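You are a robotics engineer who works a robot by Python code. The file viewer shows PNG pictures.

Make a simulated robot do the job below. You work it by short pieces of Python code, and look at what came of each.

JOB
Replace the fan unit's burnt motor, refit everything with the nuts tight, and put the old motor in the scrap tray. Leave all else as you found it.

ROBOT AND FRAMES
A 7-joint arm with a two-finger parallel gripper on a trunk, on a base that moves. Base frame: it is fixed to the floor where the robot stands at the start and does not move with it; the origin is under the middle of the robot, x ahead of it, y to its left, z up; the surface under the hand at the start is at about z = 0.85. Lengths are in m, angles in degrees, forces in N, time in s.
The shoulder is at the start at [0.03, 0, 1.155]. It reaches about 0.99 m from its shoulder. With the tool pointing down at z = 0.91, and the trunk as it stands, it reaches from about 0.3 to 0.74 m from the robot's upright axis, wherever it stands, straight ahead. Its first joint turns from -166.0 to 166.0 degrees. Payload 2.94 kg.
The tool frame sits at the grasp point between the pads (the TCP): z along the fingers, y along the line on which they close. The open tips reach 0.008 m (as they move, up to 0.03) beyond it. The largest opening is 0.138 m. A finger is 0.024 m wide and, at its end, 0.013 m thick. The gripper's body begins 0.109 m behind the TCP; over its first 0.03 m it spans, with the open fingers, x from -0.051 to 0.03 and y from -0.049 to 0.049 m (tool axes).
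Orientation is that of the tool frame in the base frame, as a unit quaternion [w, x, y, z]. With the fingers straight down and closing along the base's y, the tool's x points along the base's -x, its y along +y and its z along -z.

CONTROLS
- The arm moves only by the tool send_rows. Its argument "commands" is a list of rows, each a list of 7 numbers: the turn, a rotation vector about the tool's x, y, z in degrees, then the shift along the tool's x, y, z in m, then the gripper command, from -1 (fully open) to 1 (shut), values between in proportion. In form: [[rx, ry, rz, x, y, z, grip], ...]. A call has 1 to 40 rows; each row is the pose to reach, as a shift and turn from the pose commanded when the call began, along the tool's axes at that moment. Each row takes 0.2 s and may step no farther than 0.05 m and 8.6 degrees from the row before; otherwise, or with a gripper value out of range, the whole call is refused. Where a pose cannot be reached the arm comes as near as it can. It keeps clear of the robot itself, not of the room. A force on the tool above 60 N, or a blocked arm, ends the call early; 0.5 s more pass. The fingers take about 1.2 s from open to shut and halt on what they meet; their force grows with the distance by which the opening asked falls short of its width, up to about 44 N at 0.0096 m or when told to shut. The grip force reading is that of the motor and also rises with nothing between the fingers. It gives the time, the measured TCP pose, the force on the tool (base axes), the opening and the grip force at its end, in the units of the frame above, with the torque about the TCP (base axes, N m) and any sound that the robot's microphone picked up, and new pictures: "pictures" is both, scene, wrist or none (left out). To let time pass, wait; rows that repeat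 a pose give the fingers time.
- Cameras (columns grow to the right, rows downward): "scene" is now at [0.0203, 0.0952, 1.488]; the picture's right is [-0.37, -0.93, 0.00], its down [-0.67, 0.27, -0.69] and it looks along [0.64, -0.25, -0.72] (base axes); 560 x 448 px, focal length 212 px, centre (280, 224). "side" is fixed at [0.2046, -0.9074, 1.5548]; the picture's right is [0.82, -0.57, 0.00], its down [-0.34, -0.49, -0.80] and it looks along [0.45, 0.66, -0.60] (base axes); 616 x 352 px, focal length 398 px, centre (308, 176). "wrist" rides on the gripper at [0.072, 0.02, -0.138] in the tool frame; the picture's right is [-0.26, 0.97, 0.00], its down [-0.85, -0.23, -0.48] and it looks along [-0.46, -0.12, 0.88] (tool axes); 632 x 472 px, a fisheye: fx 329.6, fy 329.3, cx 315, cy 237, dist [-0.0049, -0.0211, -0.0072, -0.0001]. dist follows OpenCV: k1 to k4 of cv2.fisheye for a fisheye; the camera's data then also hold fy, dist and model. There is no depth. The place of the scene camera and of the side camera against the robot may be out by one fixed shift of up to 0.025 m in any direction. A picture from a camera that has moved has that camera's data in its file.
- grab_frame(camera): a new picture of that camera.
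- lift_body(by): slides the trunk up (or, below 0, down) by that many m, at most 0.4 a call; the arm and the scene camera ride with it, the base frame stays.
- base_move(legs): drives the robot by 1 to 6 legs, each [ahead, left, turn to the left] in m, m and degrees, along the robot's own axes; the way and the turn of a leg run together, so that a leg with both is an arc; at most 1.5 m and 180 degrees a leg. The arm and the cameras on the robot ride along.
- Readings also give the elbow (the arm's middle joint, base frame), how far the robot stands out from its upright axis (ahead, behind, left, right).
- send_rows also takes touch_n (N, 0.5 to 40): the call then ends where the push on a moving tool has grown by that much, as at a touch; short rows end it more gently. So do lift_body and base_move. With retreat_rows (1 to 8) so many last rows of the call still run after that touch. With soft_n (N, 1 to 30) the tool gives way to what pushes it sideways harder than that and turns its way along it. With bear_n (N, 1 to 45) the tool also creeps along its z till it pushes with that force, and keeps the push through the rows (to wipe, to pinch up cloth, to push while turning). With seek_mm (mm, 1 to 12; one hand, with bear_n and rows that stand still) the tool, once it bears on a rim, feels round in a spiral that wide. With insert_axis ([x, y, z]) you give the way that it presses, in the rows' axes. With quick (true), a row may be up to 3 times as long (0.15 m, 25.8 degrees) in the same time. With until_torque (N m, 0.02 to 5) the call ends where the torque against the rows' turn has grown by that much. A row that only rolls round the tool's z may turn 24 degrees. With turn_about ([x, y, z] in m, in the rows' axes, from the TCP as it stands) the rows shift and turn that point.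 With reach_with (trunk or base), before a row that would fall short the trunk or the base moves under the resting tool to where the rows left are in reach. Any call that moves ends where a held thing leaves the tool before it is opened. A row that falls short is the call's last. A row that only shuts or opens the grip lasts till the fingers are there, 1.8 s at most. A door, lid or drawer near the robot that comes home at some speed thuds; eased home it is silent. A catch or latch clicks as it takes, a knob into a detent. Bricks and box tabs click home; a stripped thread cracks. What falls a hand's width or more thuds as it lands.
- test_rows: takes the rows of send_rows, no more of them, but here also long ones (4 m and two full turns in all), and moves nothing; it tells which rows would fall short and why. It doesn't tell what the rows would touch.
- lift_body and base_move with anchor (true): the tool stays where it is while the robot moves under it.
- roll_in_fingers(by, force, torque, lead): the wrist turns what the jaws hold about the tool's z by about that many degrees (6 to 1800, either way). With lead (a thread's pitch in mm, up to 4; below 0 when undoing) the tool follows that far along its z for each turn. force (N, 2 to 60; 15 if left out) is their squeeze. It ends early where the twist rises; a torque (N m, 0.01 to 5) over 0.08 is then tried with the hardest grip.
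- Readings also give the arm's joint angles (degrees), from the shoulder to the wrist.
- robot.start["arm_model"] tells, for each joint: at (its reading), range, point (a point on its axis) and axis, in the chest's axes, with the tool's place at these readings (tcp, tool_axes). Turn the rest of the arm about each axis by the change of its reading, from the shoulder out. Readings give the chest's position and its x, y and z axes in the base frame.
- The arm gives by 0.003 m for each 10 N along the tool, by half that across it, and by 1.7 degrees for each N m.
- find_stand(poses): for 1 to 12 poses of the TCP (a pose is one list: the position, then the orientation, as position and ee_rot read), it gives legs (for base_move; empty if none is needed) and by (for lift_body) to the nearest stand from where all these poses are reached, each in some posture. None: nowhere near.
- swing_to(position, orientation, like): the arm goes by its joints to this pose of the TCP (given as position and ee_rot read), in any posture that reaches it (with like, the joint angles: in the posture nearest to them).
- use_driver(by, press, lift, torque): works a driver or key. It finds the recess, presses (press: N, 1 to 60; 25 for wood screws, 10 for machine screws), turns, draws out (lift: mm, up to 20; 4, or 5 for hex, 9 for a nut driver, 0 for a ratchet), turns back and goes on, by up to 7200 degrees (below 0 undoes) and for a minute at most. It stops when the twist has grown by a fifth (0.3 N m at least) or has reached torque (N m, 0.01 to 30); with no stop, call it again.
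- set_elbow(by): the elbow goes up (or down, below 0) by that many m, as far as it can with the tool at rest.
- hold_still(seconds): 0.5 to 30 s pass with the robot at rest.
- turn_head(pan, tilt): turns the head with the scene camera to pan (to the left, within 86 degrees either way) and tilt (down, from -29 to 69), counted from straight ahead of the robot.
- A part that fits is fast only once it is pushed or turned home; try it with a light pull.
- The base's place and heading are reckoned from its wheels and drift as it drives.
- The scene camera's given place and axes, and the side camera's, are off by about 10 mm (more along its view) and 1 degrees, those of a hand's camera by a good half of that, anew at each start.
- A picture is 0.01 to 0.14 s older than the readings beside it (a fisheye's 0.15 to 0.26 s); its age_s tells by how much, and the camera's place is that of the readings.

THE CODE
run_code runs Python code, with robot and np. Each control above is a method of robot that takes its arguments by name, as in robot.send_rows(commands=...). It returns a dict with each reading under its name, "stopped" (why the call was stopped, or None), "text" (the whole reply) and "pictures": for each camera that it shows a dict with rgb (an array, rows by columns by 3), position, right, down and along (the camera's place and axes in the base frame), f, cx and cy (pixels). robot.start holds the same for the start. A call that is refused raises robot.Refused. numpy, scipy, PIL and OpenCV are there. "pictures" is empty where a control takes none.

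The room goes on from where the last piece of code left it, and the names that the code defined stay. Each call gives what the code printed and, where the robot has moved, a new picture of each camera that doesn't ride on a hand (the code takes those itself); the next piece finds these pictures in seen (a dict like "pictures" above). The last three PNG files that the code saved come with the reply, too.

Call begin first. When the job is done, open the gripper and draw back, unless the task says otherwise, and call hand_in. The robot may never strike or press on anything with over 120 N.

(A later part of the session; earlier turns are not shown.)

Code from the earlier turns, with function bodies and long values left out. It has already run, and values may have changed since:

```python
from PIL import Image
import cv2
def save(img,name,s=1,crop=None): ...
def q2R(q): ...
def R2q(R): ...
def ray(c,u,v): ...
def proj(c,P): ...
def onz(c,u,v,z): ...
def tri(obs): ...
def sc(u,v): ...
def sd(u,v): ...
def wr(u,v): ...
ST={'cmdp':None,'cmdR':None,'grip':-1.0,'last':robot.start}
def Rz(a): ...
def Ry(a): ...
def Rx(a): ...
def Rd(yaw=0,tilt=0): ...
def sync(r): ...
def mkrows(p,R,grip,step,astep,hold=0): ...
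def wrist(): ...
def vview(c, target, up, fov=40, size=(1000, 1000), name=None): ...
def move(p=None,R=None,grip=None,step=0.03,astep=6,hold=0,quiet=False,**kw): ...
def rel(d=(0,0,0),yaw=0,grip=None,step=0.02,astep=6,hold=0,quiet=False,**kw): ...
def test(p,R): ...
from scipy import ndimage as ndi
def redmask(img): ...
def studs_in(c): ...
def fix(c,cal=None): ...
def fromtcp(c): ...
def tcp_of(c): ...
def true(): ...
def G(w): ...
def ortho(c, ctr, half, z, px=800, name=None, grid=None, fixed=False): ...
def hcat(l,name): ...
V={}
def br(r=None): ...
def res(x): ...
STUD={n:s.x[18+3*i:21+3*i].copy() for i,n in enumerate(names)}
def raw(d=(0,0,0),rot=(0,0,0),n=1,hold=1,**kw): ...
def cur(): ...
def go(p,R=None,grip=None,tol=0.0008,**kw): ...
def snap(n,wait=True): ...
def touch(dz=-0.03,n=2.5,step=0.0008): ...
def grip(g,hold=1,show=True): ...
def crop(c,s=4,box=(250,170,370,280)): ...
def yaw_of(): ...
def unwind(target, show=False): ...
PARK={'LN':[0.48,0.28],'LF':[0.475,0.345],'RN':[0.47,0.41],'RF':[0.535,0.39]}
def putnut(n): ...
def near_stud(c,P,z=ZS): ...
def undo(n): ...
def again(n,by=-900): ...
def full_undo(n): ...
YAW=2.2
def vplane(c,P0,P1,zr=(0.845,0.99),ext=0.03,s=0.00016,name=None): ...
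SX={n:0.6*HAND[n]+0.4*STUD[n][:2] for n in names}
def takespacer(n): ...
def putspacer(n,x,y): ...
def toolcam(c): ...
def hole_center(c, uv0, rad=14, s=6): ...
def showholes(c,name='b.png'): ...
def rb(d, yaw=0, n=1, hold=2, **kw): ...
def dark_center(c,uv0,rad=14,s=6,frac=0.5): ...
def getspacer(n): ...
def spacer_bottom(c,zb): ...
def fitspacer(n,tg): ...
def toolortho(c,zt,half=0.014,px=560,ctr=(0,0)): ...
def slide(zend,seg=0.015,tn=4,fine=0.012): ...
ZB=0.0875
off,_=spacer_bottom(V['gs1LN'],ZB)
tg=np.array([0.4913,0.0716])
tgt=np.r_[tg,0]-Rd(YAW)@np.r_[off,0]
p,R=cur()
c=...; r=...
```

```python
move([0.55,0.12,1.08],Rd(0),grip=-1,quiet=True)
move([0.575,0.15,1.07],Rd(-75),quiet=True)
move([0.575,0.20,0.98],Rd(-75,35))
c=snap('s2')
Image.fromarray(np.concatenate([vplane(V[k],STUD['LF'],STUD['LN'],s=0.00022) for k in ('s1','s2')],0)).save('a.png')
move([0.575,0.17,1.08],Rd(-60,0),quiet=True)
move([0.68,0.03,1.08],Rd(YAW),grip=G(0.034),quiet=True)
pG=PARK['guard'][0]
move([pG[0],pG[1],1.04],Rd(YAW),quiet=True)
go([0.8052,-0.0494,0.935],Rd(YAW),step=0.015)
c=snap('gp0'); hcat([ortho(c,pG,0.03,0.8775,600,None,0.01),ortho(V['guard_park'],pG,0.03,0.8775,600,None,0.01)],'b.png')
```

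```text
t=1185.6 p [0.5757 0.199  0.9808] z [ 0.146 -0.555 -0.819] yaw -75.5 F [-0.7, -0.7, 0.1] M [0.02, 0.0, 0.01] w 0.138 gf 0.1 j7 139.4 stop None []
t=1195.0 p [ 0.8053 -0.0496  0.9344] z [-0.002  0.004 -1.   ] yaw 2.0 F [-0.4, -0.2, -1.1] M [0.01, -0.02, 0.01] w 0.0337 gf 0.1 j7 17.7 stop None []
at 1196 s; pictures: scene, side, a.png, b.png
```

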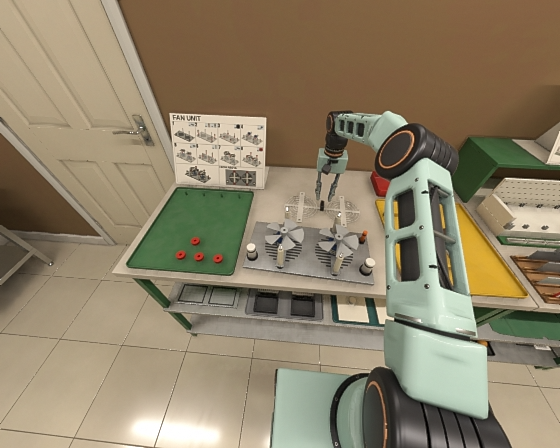

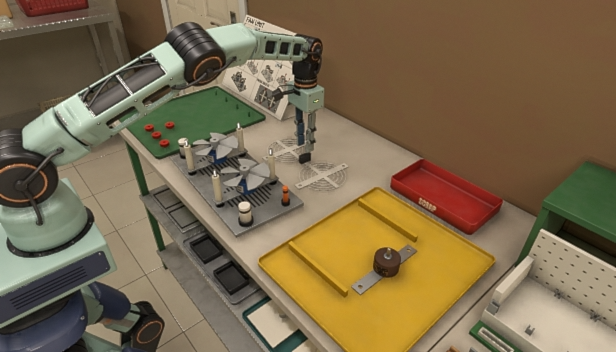

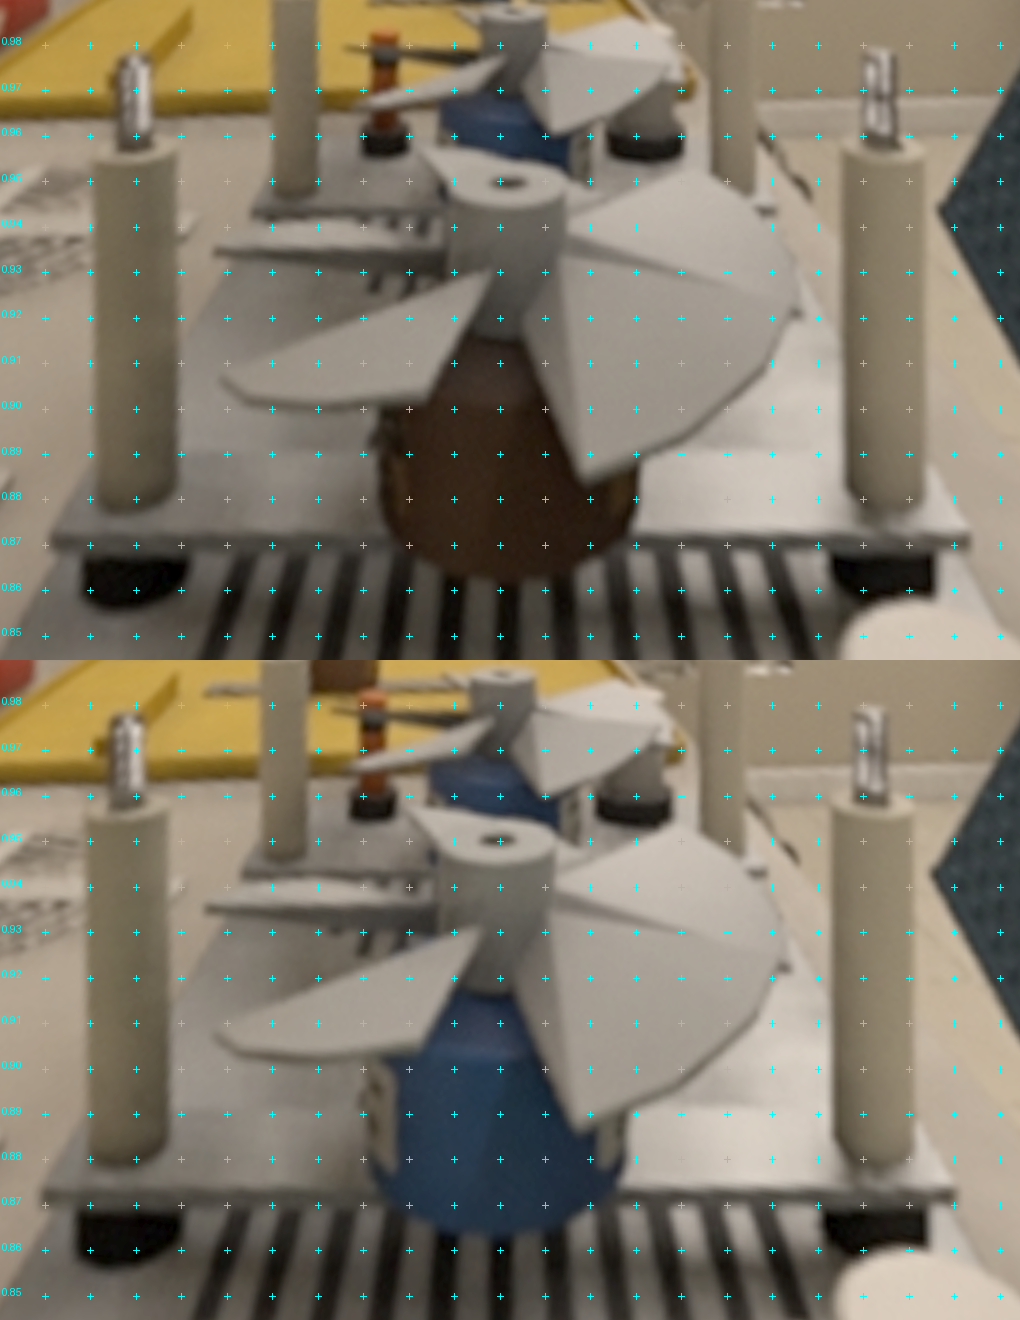

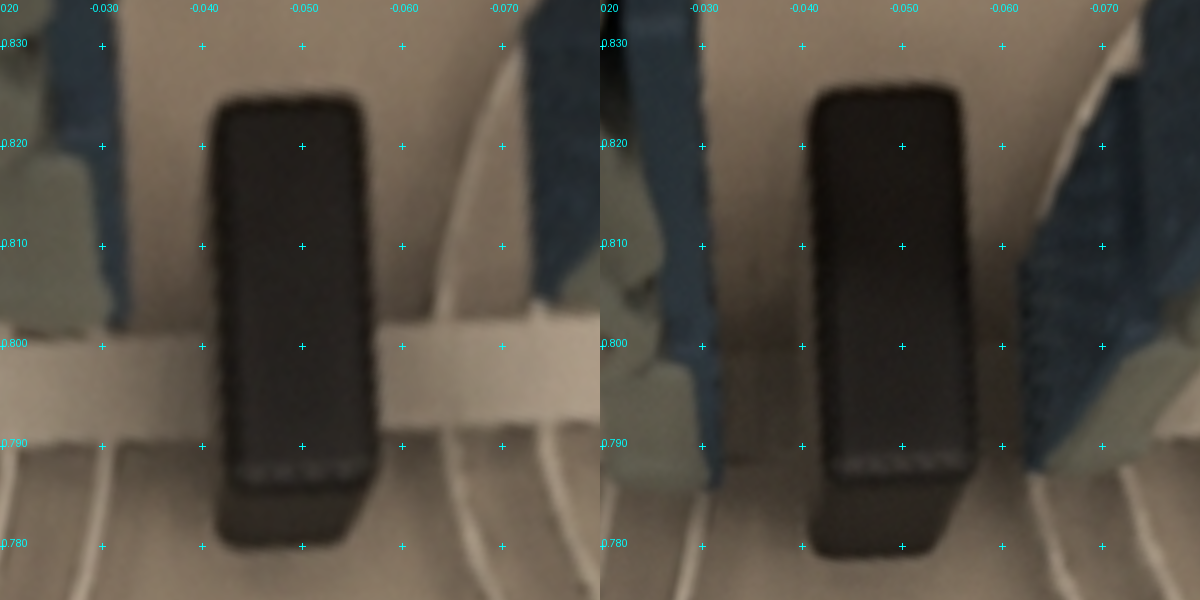

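```python
go([0.8050,-0.0494,0.8885],Rd(YAW),step=0.006)
grip(G(0.018),show=False); grip(1)
raw((0,0,-0.03),n=6); raw((0,0,-0.13),n=9,hold=2); br()
c=snap('gp1'); save(c,'a.png',2)
HT={'LN':(0.0815,0.0885),'LF':(-0.083,0.088),'RN':(0.0815,-0.088)}
Image.fromarray(np.concatenate([np.concatenate([toolortho(V[k],0.034,0.012,400,HT[n]) for n in HT],1) for k in ('x','gp1')],0)).save('b.png')
```

```text
t=1198.6 p [ 0.805  -0.0493  0.8882] z [-0.003 -0.005 -1.   ] yaw 2.1 F [0.1, 0.1, 1.0] M [0.03, -0.01, 0.02] w 0.0337 gf 0.5 j7 18.4 stop None []
t=1201.0 p [ 0.805  -0.0494  0.8881] z [-0.003 -0.005 -1.   ] yaw 2.1 F [-0.61, -0.09, 0.17] M [-0.02, -0.02, 0.01] w 0.0159 gf 43.4 j7 18.4 stop None []
t=1205.1 p [ 0.8032 -0.0489  1.0477] z [-0.003 -0.005 -1.   ] yaw 2.1 F [0.41, -0.23, -2.08] M [0.02, 0.01, 0.03] w 0.0159 gf 43.6 j7 15.8 stop None []
at 1206 s; pictures: scene, side, a.png, b.png
```

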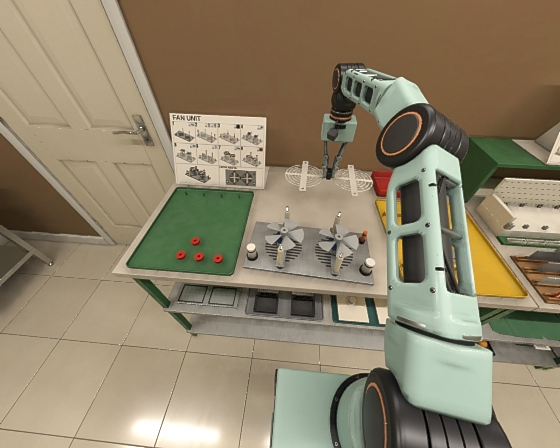

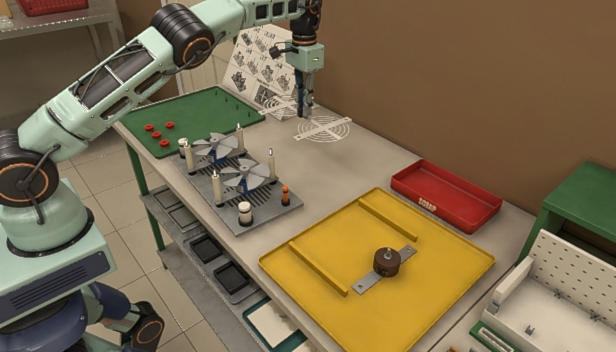

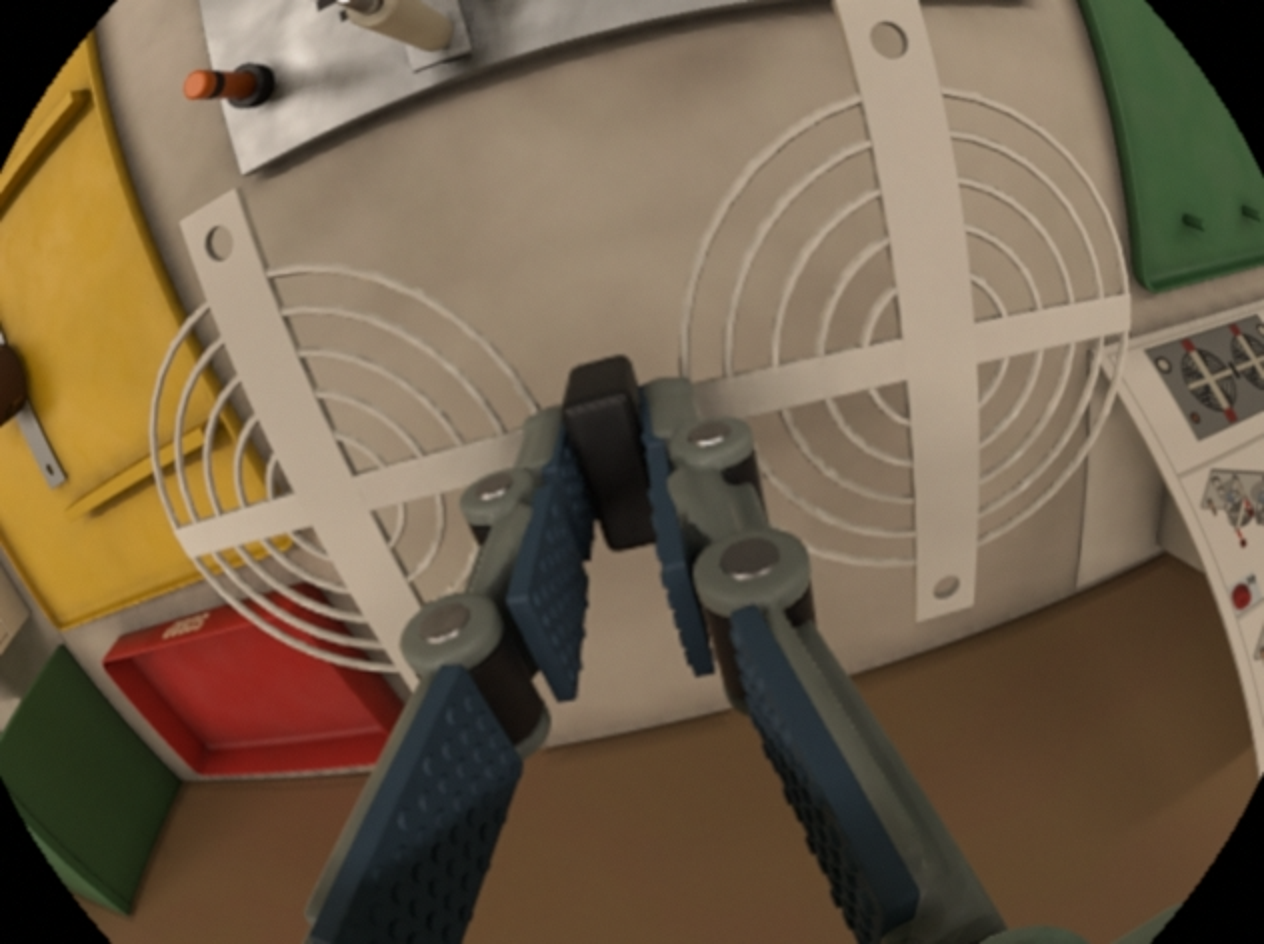

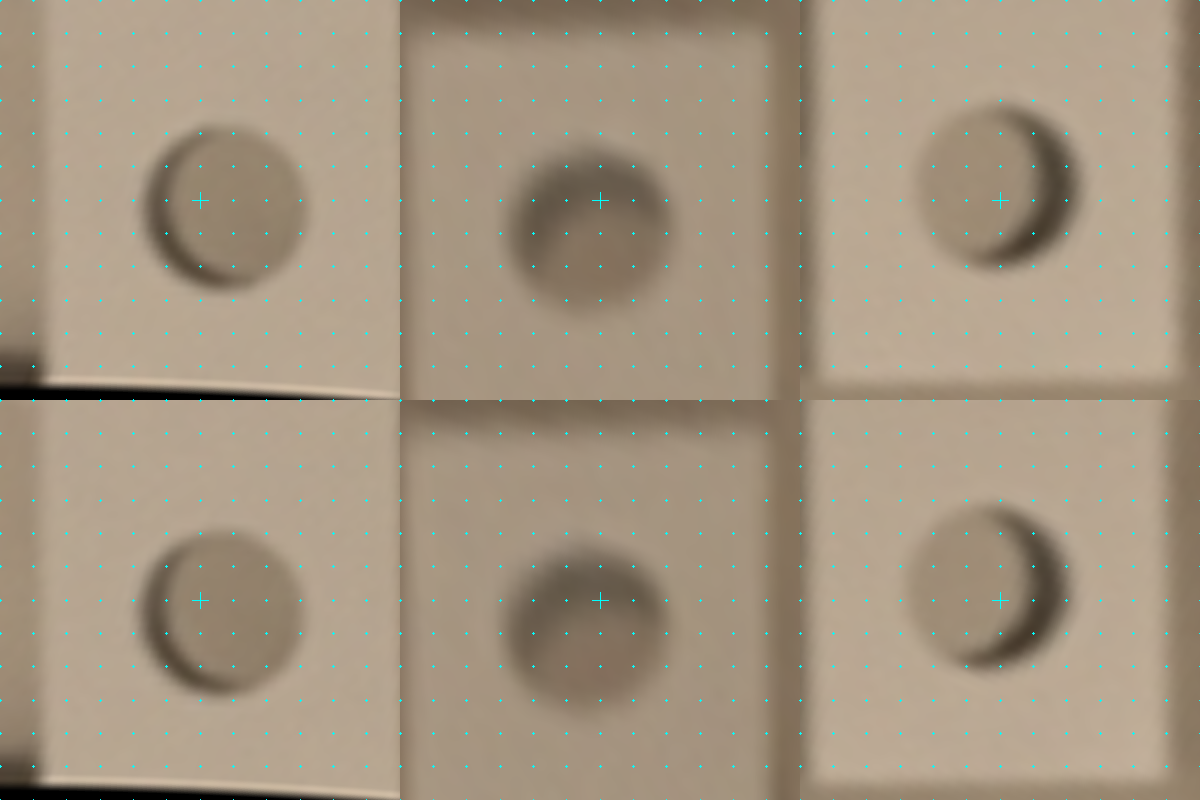

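```python
move([0.5753,-0.0135,1.05],Rd(2.55),quiet=True,step=0.015)
go([0.5753,-0.0135,1.03],Rd(2.55),step=0.005)
go([0.5753,-0.0135,1.018],Rd(2.55),step=0.003)
def gcheck(name='b.png'):
    c=snap('gc'); p,R=cur(); br()
    Image.fromarray(np.concatenate([np.concatenate([toolortho(c,z,0.012,400,HT[n]) for n in HT],1) for z in (0.034,p[2]-0.9775)],0)).save(name)
    for n in HT: print(n,R.T@(np.r_[SX[n],0.9775]-p)-np.r_[HT[n],0])
    return c
c=gcheck(); save(c,'a.png',2)
```

```text
t=1211.5 p [ 0.5755 -0.0137  1.0297] z [ 0.002  0.003 -1.   ] yaw 2.5 F [0.6, -0.4, -2.4] M [0.0, 0.04, 0.02] w 0.0159 gf 43.4 j7 29.6 stop None []
t=1213.9 p [ 0.5746 -0.0129  1.0183] z [-0.001 -0.003 -1.   ] yaw 2.5 F [0.3, -0.3, -1.6] M [-0.01, -0.02, 0.01] w 0.0159 gf 43.3 j7 30.9 stop None []
t=1214.4 p [ 0.5747 -0.013   1.0185] z [-0.001 -0.003 -1.   ] yaw 2.5 F [-0.01, 0.07, -2.53] M [0.0, -0.03, -0.01] w 0.0159 gf 44.0 j7 30.9 stop None []
LN [-0.0013 -0.0001  0.0407]
LF [-0.0006 -0.0007  0.0406]
RN [0.0001 0.0002 0.0413]
at 1214 s; pictures: scene, side, b.png, a.png
```

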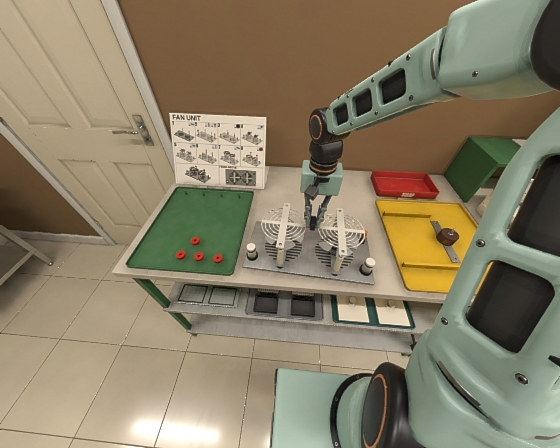

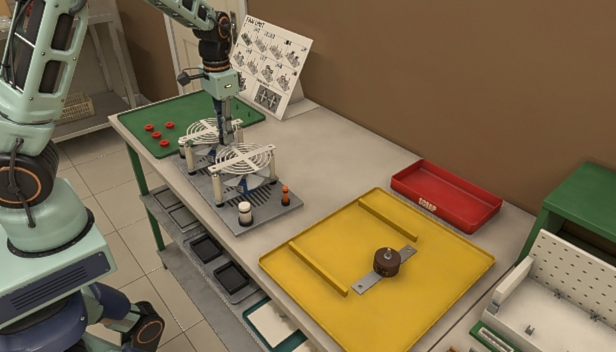

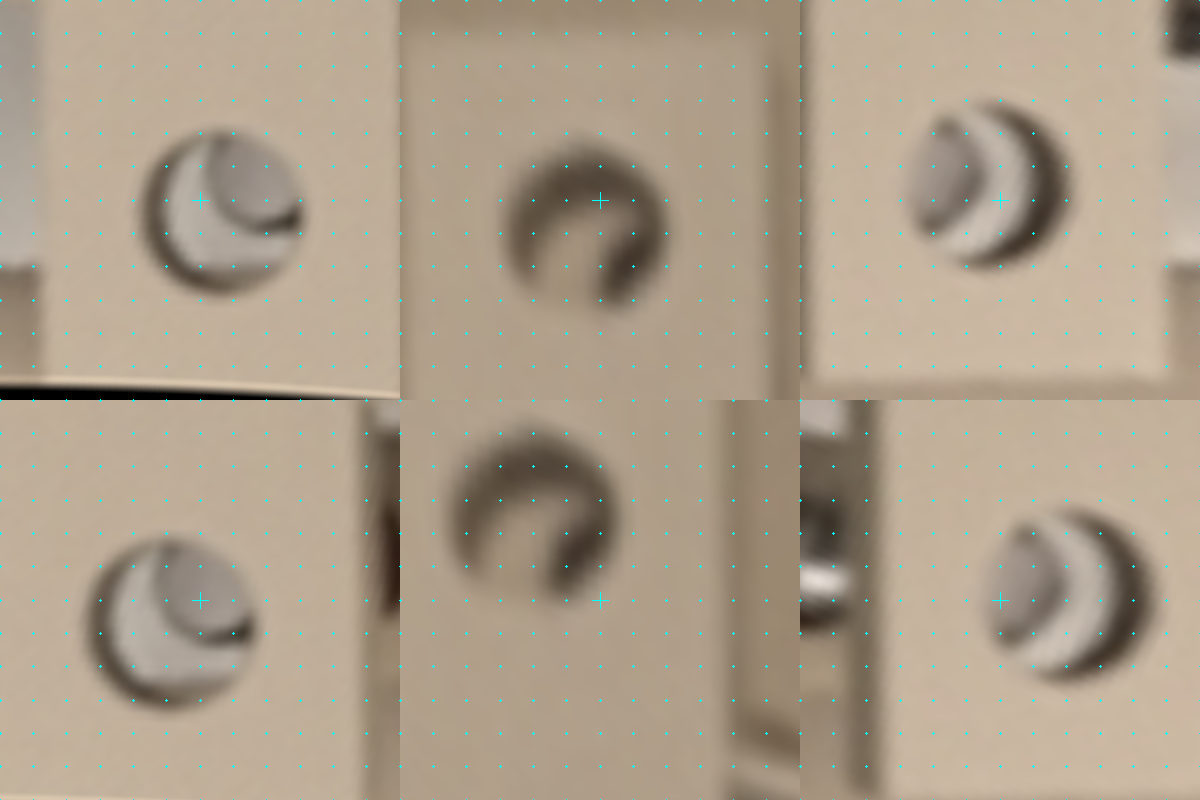

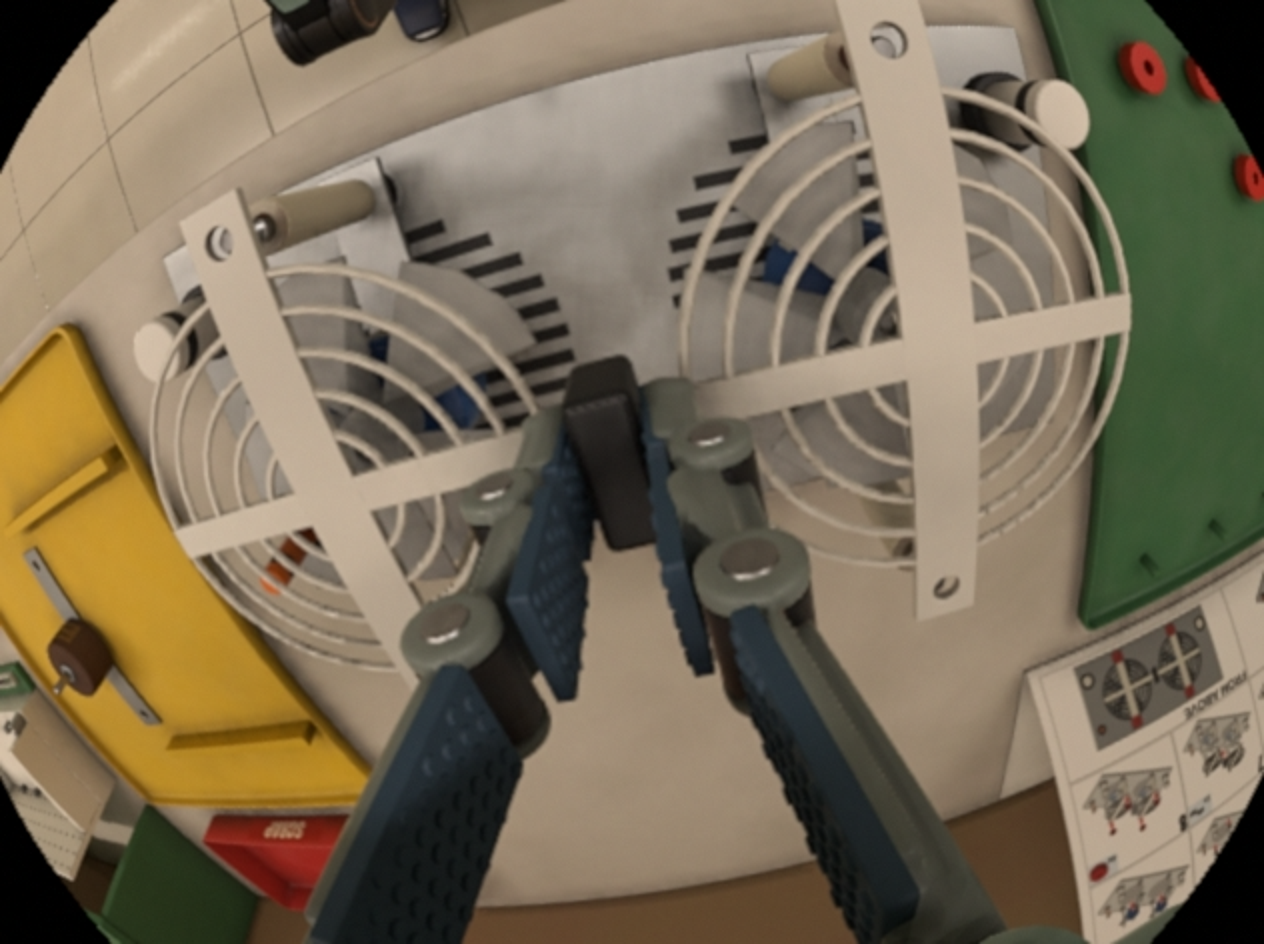

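```python
rb((0.0009,-0.0009,-0.001),yaw=-0.7)
c=gcheck()
```

```text
t=1215.8 p [ 0.5764 -0.0123  1.0157] z [-0.004 -0.004 -1.   ] yaw 1.9 F [-0.94, -0.37, -2.22] M [-0.01, 0.06, 0.06] w 0.0159 gf 43.8 j7 31.4 stop None []
LN [ 0.0012 -0.0016  0.0382]
LF [ 0.0019 -0.0004  0.0375]
RN [ 0.0007 -0.0012  0.0389]
at 1216 s; pictures: scene, side, b.png
```

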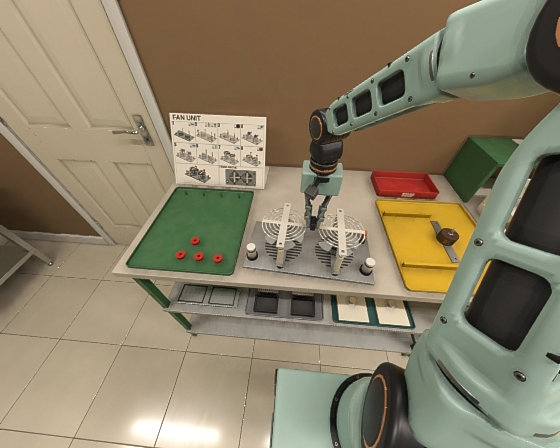

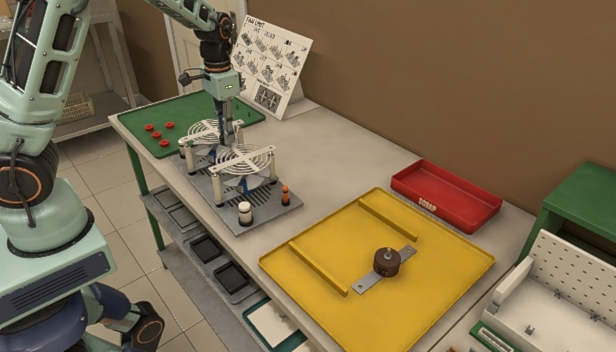

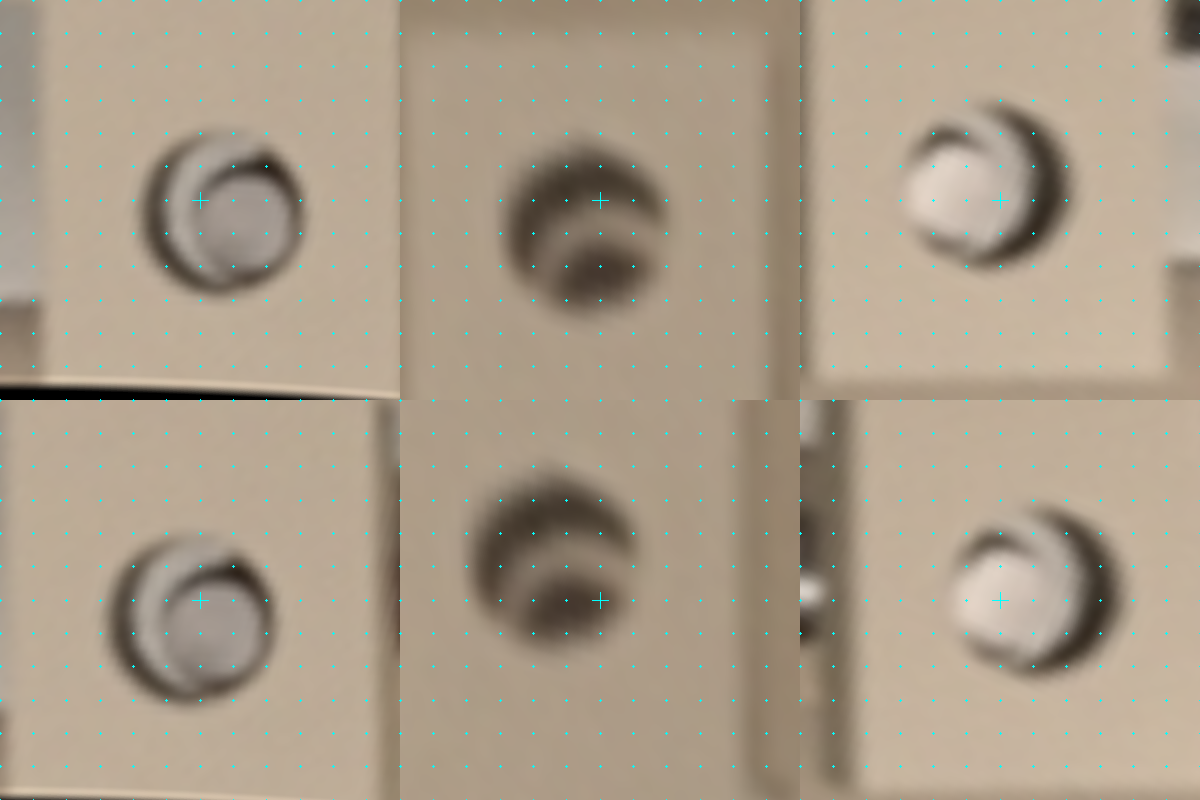

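```python
rb((-0.0008,0,0))
r=rb((0,0,-0.008),n=12,hold=3,touch_n=4); br(r)
if not r['stopped']:
    r=rb((0,0,-0.016),n=22,hold=3,touch_n=5); br(r)
c=snap('gs'); br(); save(c,'a.png',2)
```

```text
t=1219.7 p [ 0.5767 -0.0134  1.0091] z [-0.002 -0.004 -1.   ] yaw 1.7 F [-0.11, -0.15, -2.05] M [0.03, 0.03, 0.0] w 0.0159 gf 43.5 j7 31.9 stop None []
t=1224.6 p [ 0.5756 -0.0133  0.9972] z [-0.001 -0.004 -1.   ] yaw 1.7 F [-0.2, 0.3, 0.8] M [0.0, -0.05, -0.01] w 0.0159 gf 43.9 j7 32.7 stop stopped in row 22: the force on the tool changed by as much as was asked; the commanded pose now lies on the row's line, as far along as the tool got []
t=1225.2 p [ 0.5756 -0.0133  0.9972] z [-0.001 -0.004 -1.   ] yaw 1.7 F [-0.08, -0.41, -0.27] M [-0.03, -0.03, -0.02] w 0.0159 gf 43.6 j7 32.7 stop None []
at 1225 s; pictures: scene, side, a.png
```

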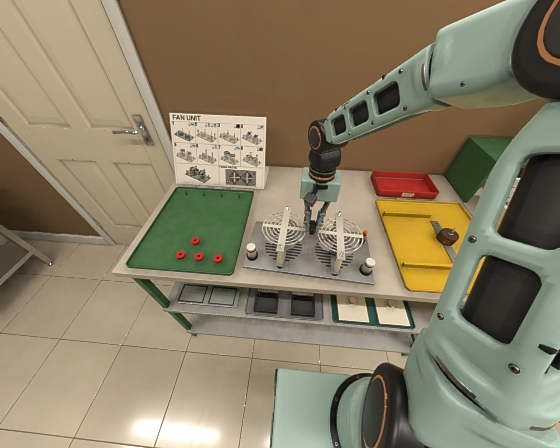

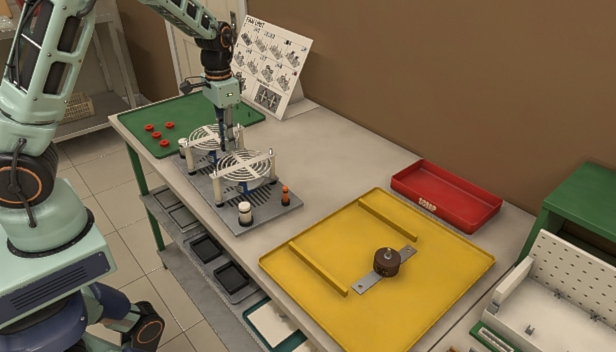

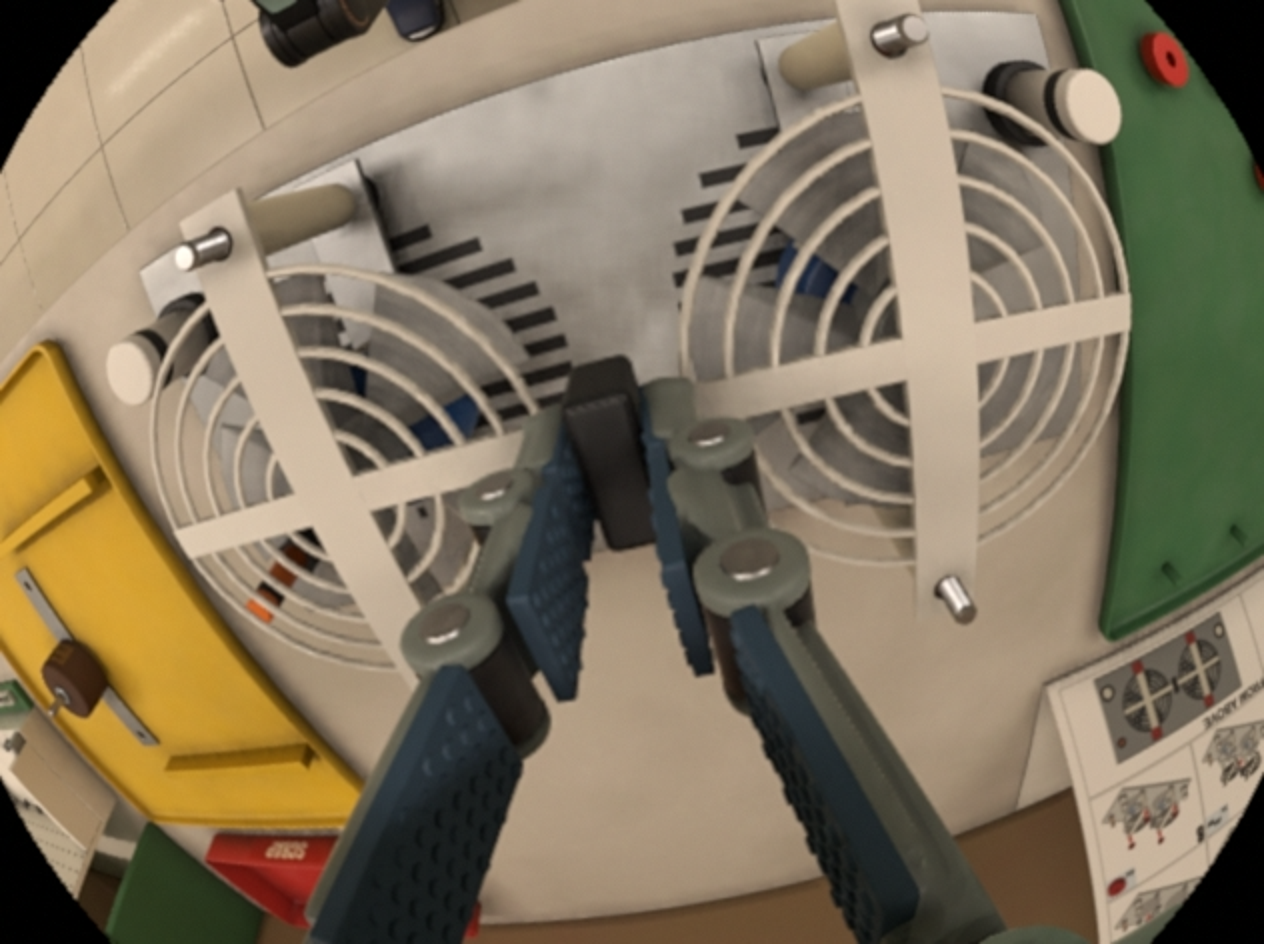

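```python
grip(G(0.02),show=False); grip(G(0.034))
raw((0,0,-0.07),n=7)
def nut_hole(c,uv0,rad=14,s=6):
    u0,v0=int(round(uv0[0])),int(round(uv0[1])); sub=cv2.resize(c['rgb'][v0-rad:v0+rad,u0-rad:u0+rad],None,fx=s,fy=s,interpolation=cv2.INTER_CUBIC).astype(float)[...,0]
    yy,xx=np.mgrid[:2*rad*s,:2*rad*s]; rr=np.hypot(yy-rad*s,xx-rad*s)/s
    lo=np.median(sub[rr<3]); hi=np.median(sub[(rr>rad-2)&(rr<rad)])
    m=sub<(lo+hi)/2; lab,n=ndi.label(m); i=lab[rad*s,rad*s]; yy,xx=np.nonzero(ndi.binary_fill_holes(lab==i))
    return u0-rad+(xx.mean()+.5)/s-.5, v0-rad+(yy.mean()+.5)/s-.5, np.sqrt(len(xx)/np.pi)/s
for k in ('g5','offLF','offRF','offRN','parkLN','parkLF','parkRF','parkRN'):
    n=k[-2:] if k!='g5' else 'LN'
    zt=PARK[n][2]-0.866
    h=nut_hole(V[k],(309,229),15); print(k,np.round(h,2),onz(toolcam(V[k]),h[0],h[1],zt))
ZT=0.866
def getnut(n):
    x,y,_=PARK[n]
    p,R=cur()
    if p[2]<1.05: move([p[0],p[1],1.06],quiet=True)
    move([x,y,1.05],Rd(30),grip=G(0.045),quiet=True)
    go([x,y,0.90],Rd(30),step=0.015)
    c=snap('gn0'); h=nut_hole(c,proj(fix(c),[x,y,ZT]),14); Q=onz(fix(c),h[0],h[1],ZT); print('nut at',Q,np.round(h,2))
    assert np.hypot(Q[0]-x,Q[1]-y)<0.004
    go([Q[0],Q[1],0.8865],Rd(30),step=0.004)
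    for i in range(3):
        c=snap('gn1'); p,R=cur(); h=nut_hole(c,(309,229),15); o=onz(toolcam(c),h[0],h[1],p[2]-ZT); print('off',o)
        if np.hypot(o[0],o[1])<0.0005: break
        raw((o[0],o[1],0),hold=2)
    grip(G(0.032),show=False); grip(1); zg=cur()[0][2]
    raw((0,0,-0.03),n=5,hold=2); c=snap('gn2'+n)
    h=nut_hole(c,(309,229),15); o=onz(toolcam(c),h[0],h[1],zg-ZT); print('in hand',o)
    raw((0,0,-0.14),n=6)
    save(crop(c),'a.png')
    return o,zg
oN,zg=getnut('LN')
```

```text
t=1227.5 p [ 0.5776 -0.0145  0.9976] z [-0.001 -0.004 -1.   ] yaw 1.7 F [-0.04, -0.27, -0.03] M [0.04, 0.0, 0.0] w 0.0344 gf 0.0 j7 32.7 stop None []
g5 [308.23 228.61   9.03] [-0.0014 -0.0004  0.0201]
offLF [308.96 227.93   8.84] [-0.0015 -0.      0.0208]
offRF [308.58 229.53   8.97] [-0.001 -0.     0.018]
offRN [309.06 229.56   8.83] [-0.0021 -0.0001  0.0202]
parkLN [308.9  228.32   8.67] [-0.0014 -0.      0.0201]
parkLF [308.85 227.66   8.67] [-0.0014 -0.      0.0208]
parkRF [308.34 229.18   8.76] [-0.0007 -0.0001  0.018 ]
parkRN [309.   229.26   8.64] [-0.0019 -0.0001  0.0202]
t=1235.1 p [0.479  0.2797 0.9   ] z [ 0.001 -0.001 -1.   ] yaw 29.9 F [0.8, 0.5, 0.6] M [0.0, 0.0, -0.04] w 0.0453 gf 0.2 j7 47.0 stop None []
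nut at [0.4796 0.2812 0.866 ] [311.05 215.21   8.08]
t=1237.7 p [0.4794 0.2803 0.8857] z [-0.    -0.002 -1.   ] yaw 29.9 F [0.3, -0.4, -0.5] M [0.02, 0.0, -0.02] w 0.0453 gf 0.1 j7 47.5 stop None []
off [-0.0015 -0.      0.0198]
off [0.0007 0.0001 0.0195]
off [-0.0001 -0.0002  0.0191]
t=1243.0 p [0.4804 0.2816 0.885 ] z [-0.    -0.001 -1.   ] yaw 29.9 F [-0.09, 0.16, -0.17] M [0.0, -0.02, 0.01] w 0.0275 gf 44.0 j7 47.4 stop None []
in hand [-0.0002 -0.0002  0.019 ]
at 1247 s; pictures: scene, side, a.png
```

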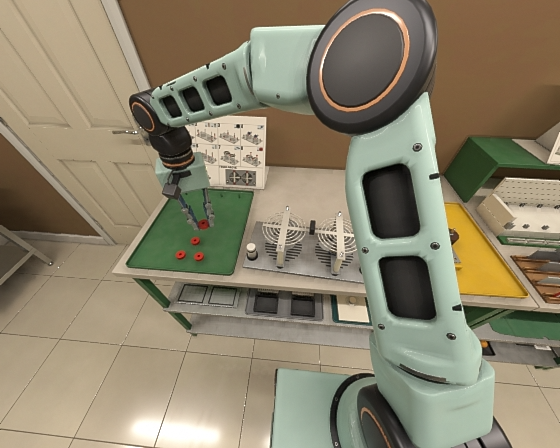

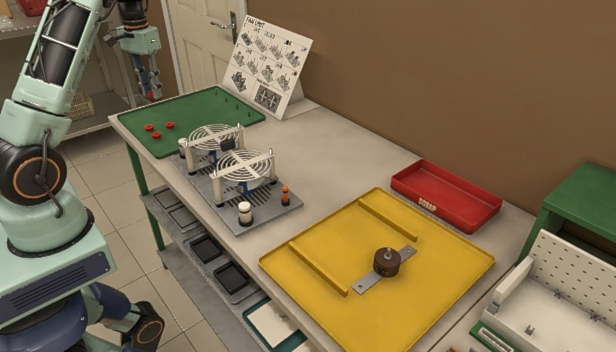

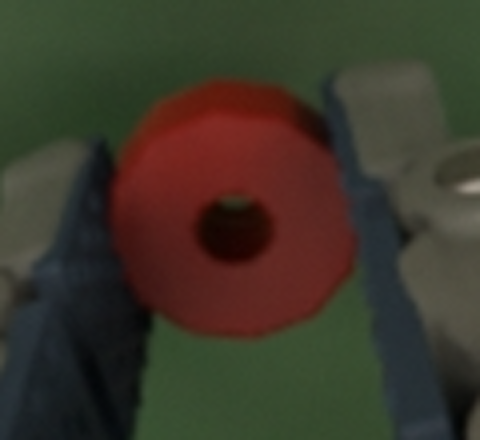

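```python
for k in ('g1','g2','g3'):
    s_=studs_in(V[k]); a=min(s_,key=lambda a:np.hypot(a[0]-309,a[1]-230)); print(k,np.round(a,2),V[k]['tcp'],onz(toolcam(V[k]),a[0],a[1],V[k]['tcp'][2]-0.9775))
SR={'LN':np.array([0.4912,0.0713]),'LF':np.array([0.6552,0.0775]),'RF':np.array([0.6618,-0.0987]),'RN':np.array([0.4972,-0.1043])}
YN=120
x,y=SR['LN']
move([x,y,1.06],Rd(60),quiet=True,step=0.02)
go([x,y,1.05],Rd(YN))
c=snap('hn'); p,R=cur()
hcat([toolortho(c,p[2]-0.9775,0.02),toolortho(c,zg-ZT,0.02)],'a.png')
```

```text
g1 [ 309.06  230.16 2311.  ] [0.4913 0.0718 0.9942] [-0.0007  0.0003  0.0167]
g2 [ 309.11  230.3  2690.  ] [0.4906 0.0713 0.9936] [-0.0004  0.0004  0.0161]
g3 [ 308.66  229.82 2698.  ] [0.4911 0.0718 0.9949] [-0.0008  0.      0.0174]
t=1252.8 p [0.4916 0.0709 1.0507] z [ 0.004 -0.004 -1.   ] yaw 120.4 F [0.0, 0.3, -0.2] M [0.01, -0.02, 0.03] w 0.0275 gf 44.0 j7 -59.9 stop None []
at 1253 s; pictures: scene, side, a.png
```

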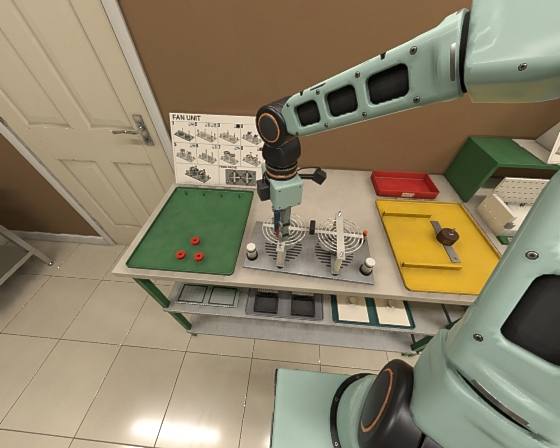

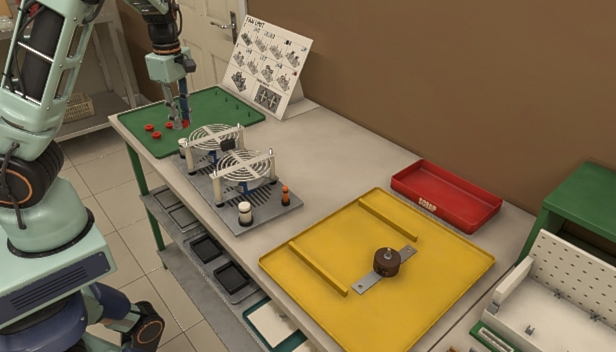

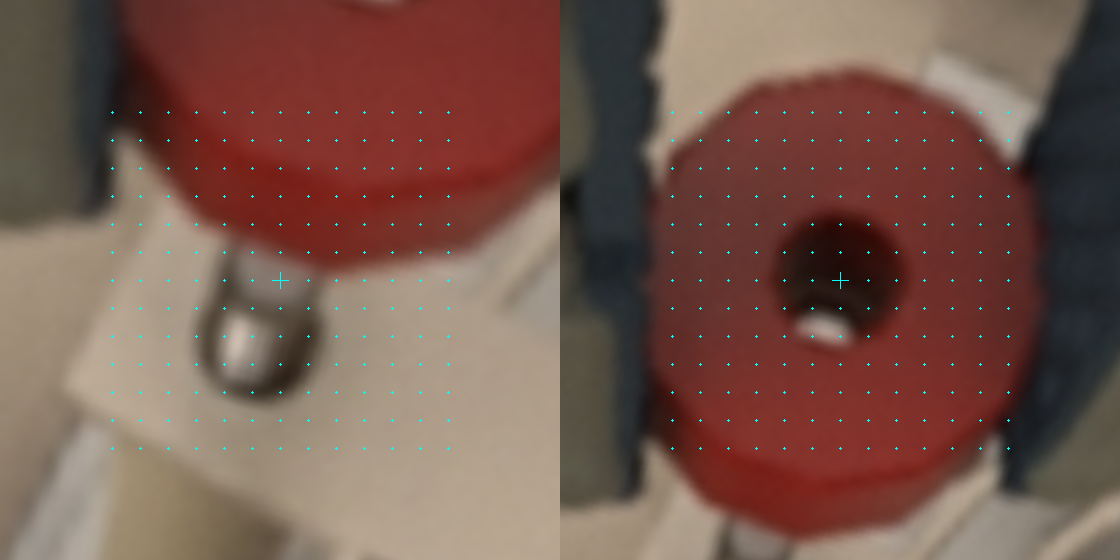

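```python
def dropnut(n,o):
    tg=SR[n]
    pat=[(0,0),(0,0),(0.0007,0),(-0.0007,0),(0,0.0007),(0,-0.0007)]
    go([tg[0],tg[1],1.022],Rd(YN),step=0.006)
    rb((0,0,-0.007),n=5)
    for k,d in enumerate(pat):
        p,R=cur(); b=p+R@np.array([o[0],o[1],0.032])
        rb((tg[0]+d[0]-b[0],tg[1]+d[1]-b[1],0))
        p=cur()[0]
        r=rb((0,0,0.993-p[2]),n=32,hold=3,touch_n=3); p,R=cur(); b=p+R@np.array([o[0],o[1],0.032])
        print('try',k,p,'nut',b[:2],r.get('mean force',r['ft_force']),bool(r['stopped']))
        if p[2]<1.006: break
        rb((0,0,0.005),n=2); rb((0,0,-0.002),n=2)
    c=snap('dn'+n); br(); save(crop(c),'a.png')
    return p
p=dropnut('LN',oN)
```

```text
t=1255.7 p [0.4919 0.0716 1.0224] z [ 0.002  0.006 -1.   ] yaw 119.9 F [-0.2, 0.0, 0.4] M [0.02, 0.0, -0.03] w 0.0275 gf 43.3 j7 -57.8 stop None []
try 0 [0.492  0.0723 1.0111] nut [0.4922 0.0727] [-0.7, 0.1, 0.2] True
try 1 [0.49   0.0716 1.0114] nut [0.4901 0.072 ] [-0.4, 0.7, -0.6] True
try 2 [0.492  0.0698 1.0114] nut [0.4922 0.0702] [0.4, -0.3, 0.3] True
try 3 [0.4893 0.0717 1.0109] nut [0.4895 0.0722] [0.3, -0.3, -0.2] True
try 4 [0.4903 0.0725 0.9991] nut [0.4904 0.0729] [0.0, 1.0, -0.1] True
t=1281.4 p [0.4903 0.0725 0.9991] z [ 0.     0.004 -1.   ] yaw 119.9 F [-0.77, 0.84, -0.03] M [-0.03, 0.0, -0.02] w 0.0275 gf 43.7 j7 -56.0 stop None []
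at 1281 s; pictures: scene, side, a.png
```

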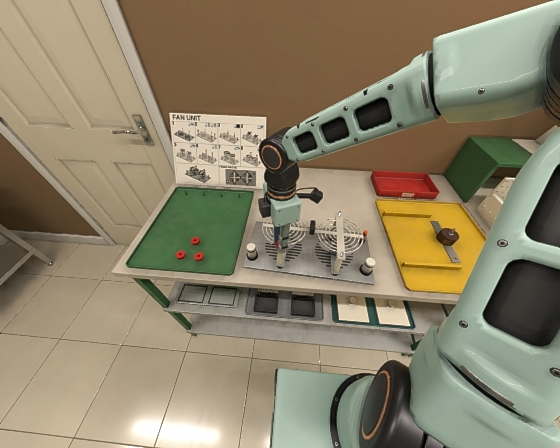

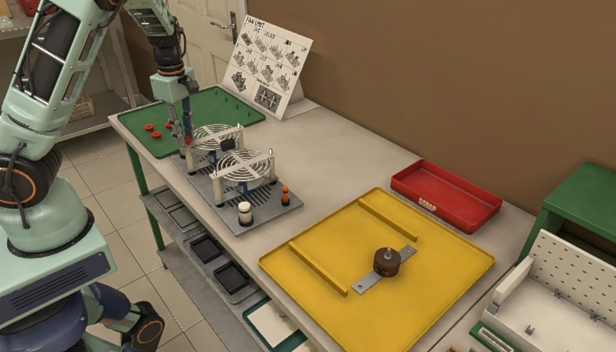

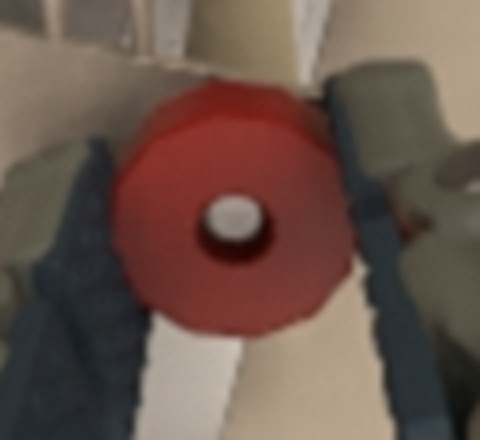

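```python
raw((0,0,0.0006),hold=2); br()
for i in range(7):
    r=raw((0,0,0.0001),rot=(0,0,30),n=3,hold=3); br(r)
    if abs(r['moment'][2])>0.2: break
```

```text
t=1282.0 p [0.4903 0.0725 0.9991] z [ 0.     0.004 -1.   ] yaw 119.9 F [-1.08, 1.15, -0.45] M [0.0, 0.01, -0.02] w 0.0275 gf 43.6 j7 -56.0 stop None []
t=1283.3 p [0.4909 0.0723 0.9988] z [ 0.002  0.004 -1.   ] yaw 90.1 F [-2.79, -0.58, 0.12] M [-0.05, -0.01, 0.02] w 0.0275 gf 43.4 j7 -31.7 stop None []
t=1284.6 p [0.4909 0.0726 0.9994] z [ 0.003  0.001 -1.   ] yaw 60.0 F [-1.33, -0.28, -0.54] M [-0.04, 0.0, -0.01] w 0.0275 gf 43.7 j7 -6.3 stop None []
t=1285.9 p [0.4917 0.0723 0.9991] z [ 0.006  0.    -1.   ] yaw 29.9 F [2.68, 0.62, -0.16] M [0.01, -0.01, 0.03] w 0.0275 gf 43.9 j7 20.4 stop None []
t=1287.2 p [0.4917 0.0719 0.9986] z [ 0.005 -0.002 -1.   ] yaw -0.2 F [3.16, -1.33, -0.21] M [-0.28, -0.02, 0.01] w 0.0275 gf 44.0 j7 47.1 stop None []
t=1288.5 p [0.4921 0.0715 0.9983] z [ 0.003 -0.002 -1.   ] yaw -30.1 F [0.7, -1.9, 2.95] M [-0.29, 0.02, 0.07] w 0.0275 gf 44.1 j7 73.8 stop None []
t=1289.8 p [0.492  0.0709 0.9981] z [ 0.004 -0.003 -1.   ] yaw -60.0 F [0.72, -2.11, 2.86] M [-0.14, 0.28, 0.05] w 0.0275 gf 43.3 j7 102.0 stop None []
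t=1291.1 p [0.491  0.0712 0.9979] z [ 0.002  0.001 -1.   ] yaw -90.0 F [0.33, -2.74, -0.2] M [-0.15, -0.03, -0.02] w 0.0275 gf 43.8 j7 129.1 stop None []
at 1291 s; pictures: scene, side
```

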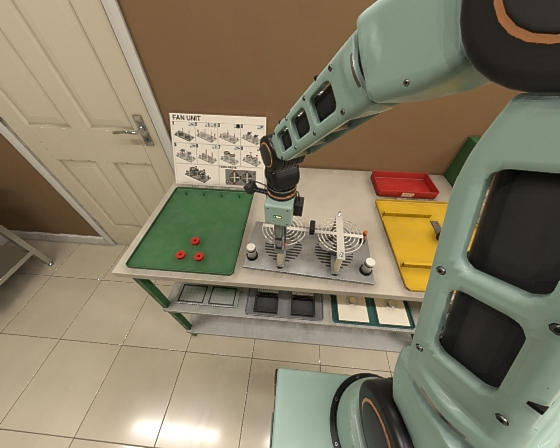

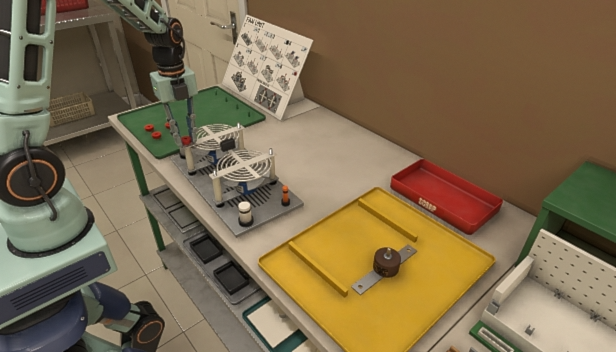

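```python
r=raw((0,0,-0.0015),n=2,hold=3); br(r)
r=raw((0,0,0.0015),n=2,hold=3); br(r)
```

```text
t=1292.2 p [0.491  0.0712 0.9979] z [ 0.001  0.002 -1.   ] yaw -90.0 F [0.82, -2.47, -2.27] M [-0.16, -0.03, 0.02] w 0.0275 gf 43.8 j7 129.1 stop None []
t=1293.3 p [0.4909 0.0712 0.9979] z [ 0.002  0.002 -1.   ] yaw -90.0 F [0.34, -2.98, 0.38] M [-0.14, -0.07, 0.04] w 0.0275 gf 44.1 j7 129.1 stop None []
at 1293 s; pictures: scene, side
```

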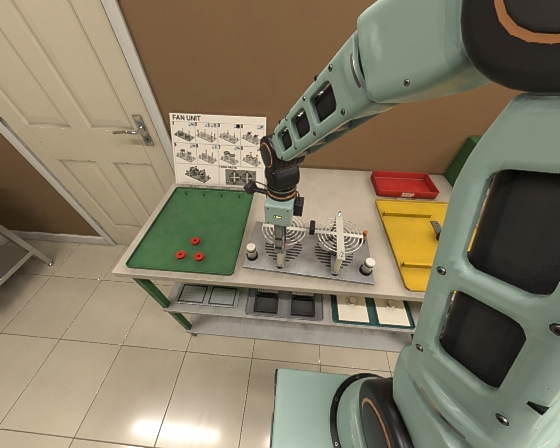

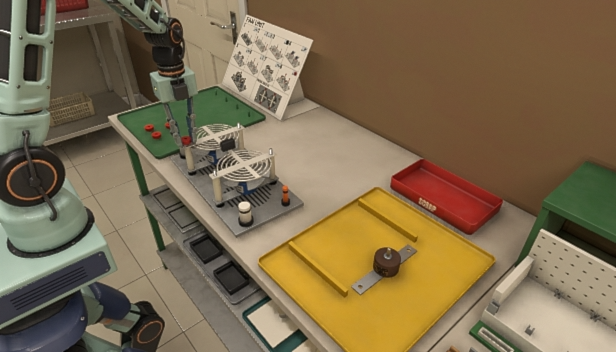

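```python
SR['LN']=np.array([0.4912,0.0718])
grip(G(0.04),show=False)
unwind(60); go([SR['LN'][0],SR['LN'][1],0.9990],Rd(60))
r=robot.roll_in_fingers(by=900,force=15,lead=1.0); ST['last']=r; print(r['text'].split('fingers rolled')[1]); br()
c=snap('r1'); hcat([crop(V['g1']),crop(c)],'a.png')
```

```text
t=1297.8 p [0.491  0.0722 0.9994] z [ 0.002 -0.002 -1.   ] yaw 60.0 F [0.0, -0.4, -0.2] M [0.0, -0.02, -0.01] w 0.0405 gf 0.1 j7 -6.4 stop None []
: 900.0
strokes: 6
t=1344.8 p [0.4912 0.0719 0.9946] z [-0.008 -0.002 -1.   ] yaw -120.7 F [0.14, 0.03, -0.18] M [0.01, 0.0, 0.03] w 0.0436 gf 0.0 j7 149.8 stop None []
at 1345 s; pictures: scene, side, a.png
```

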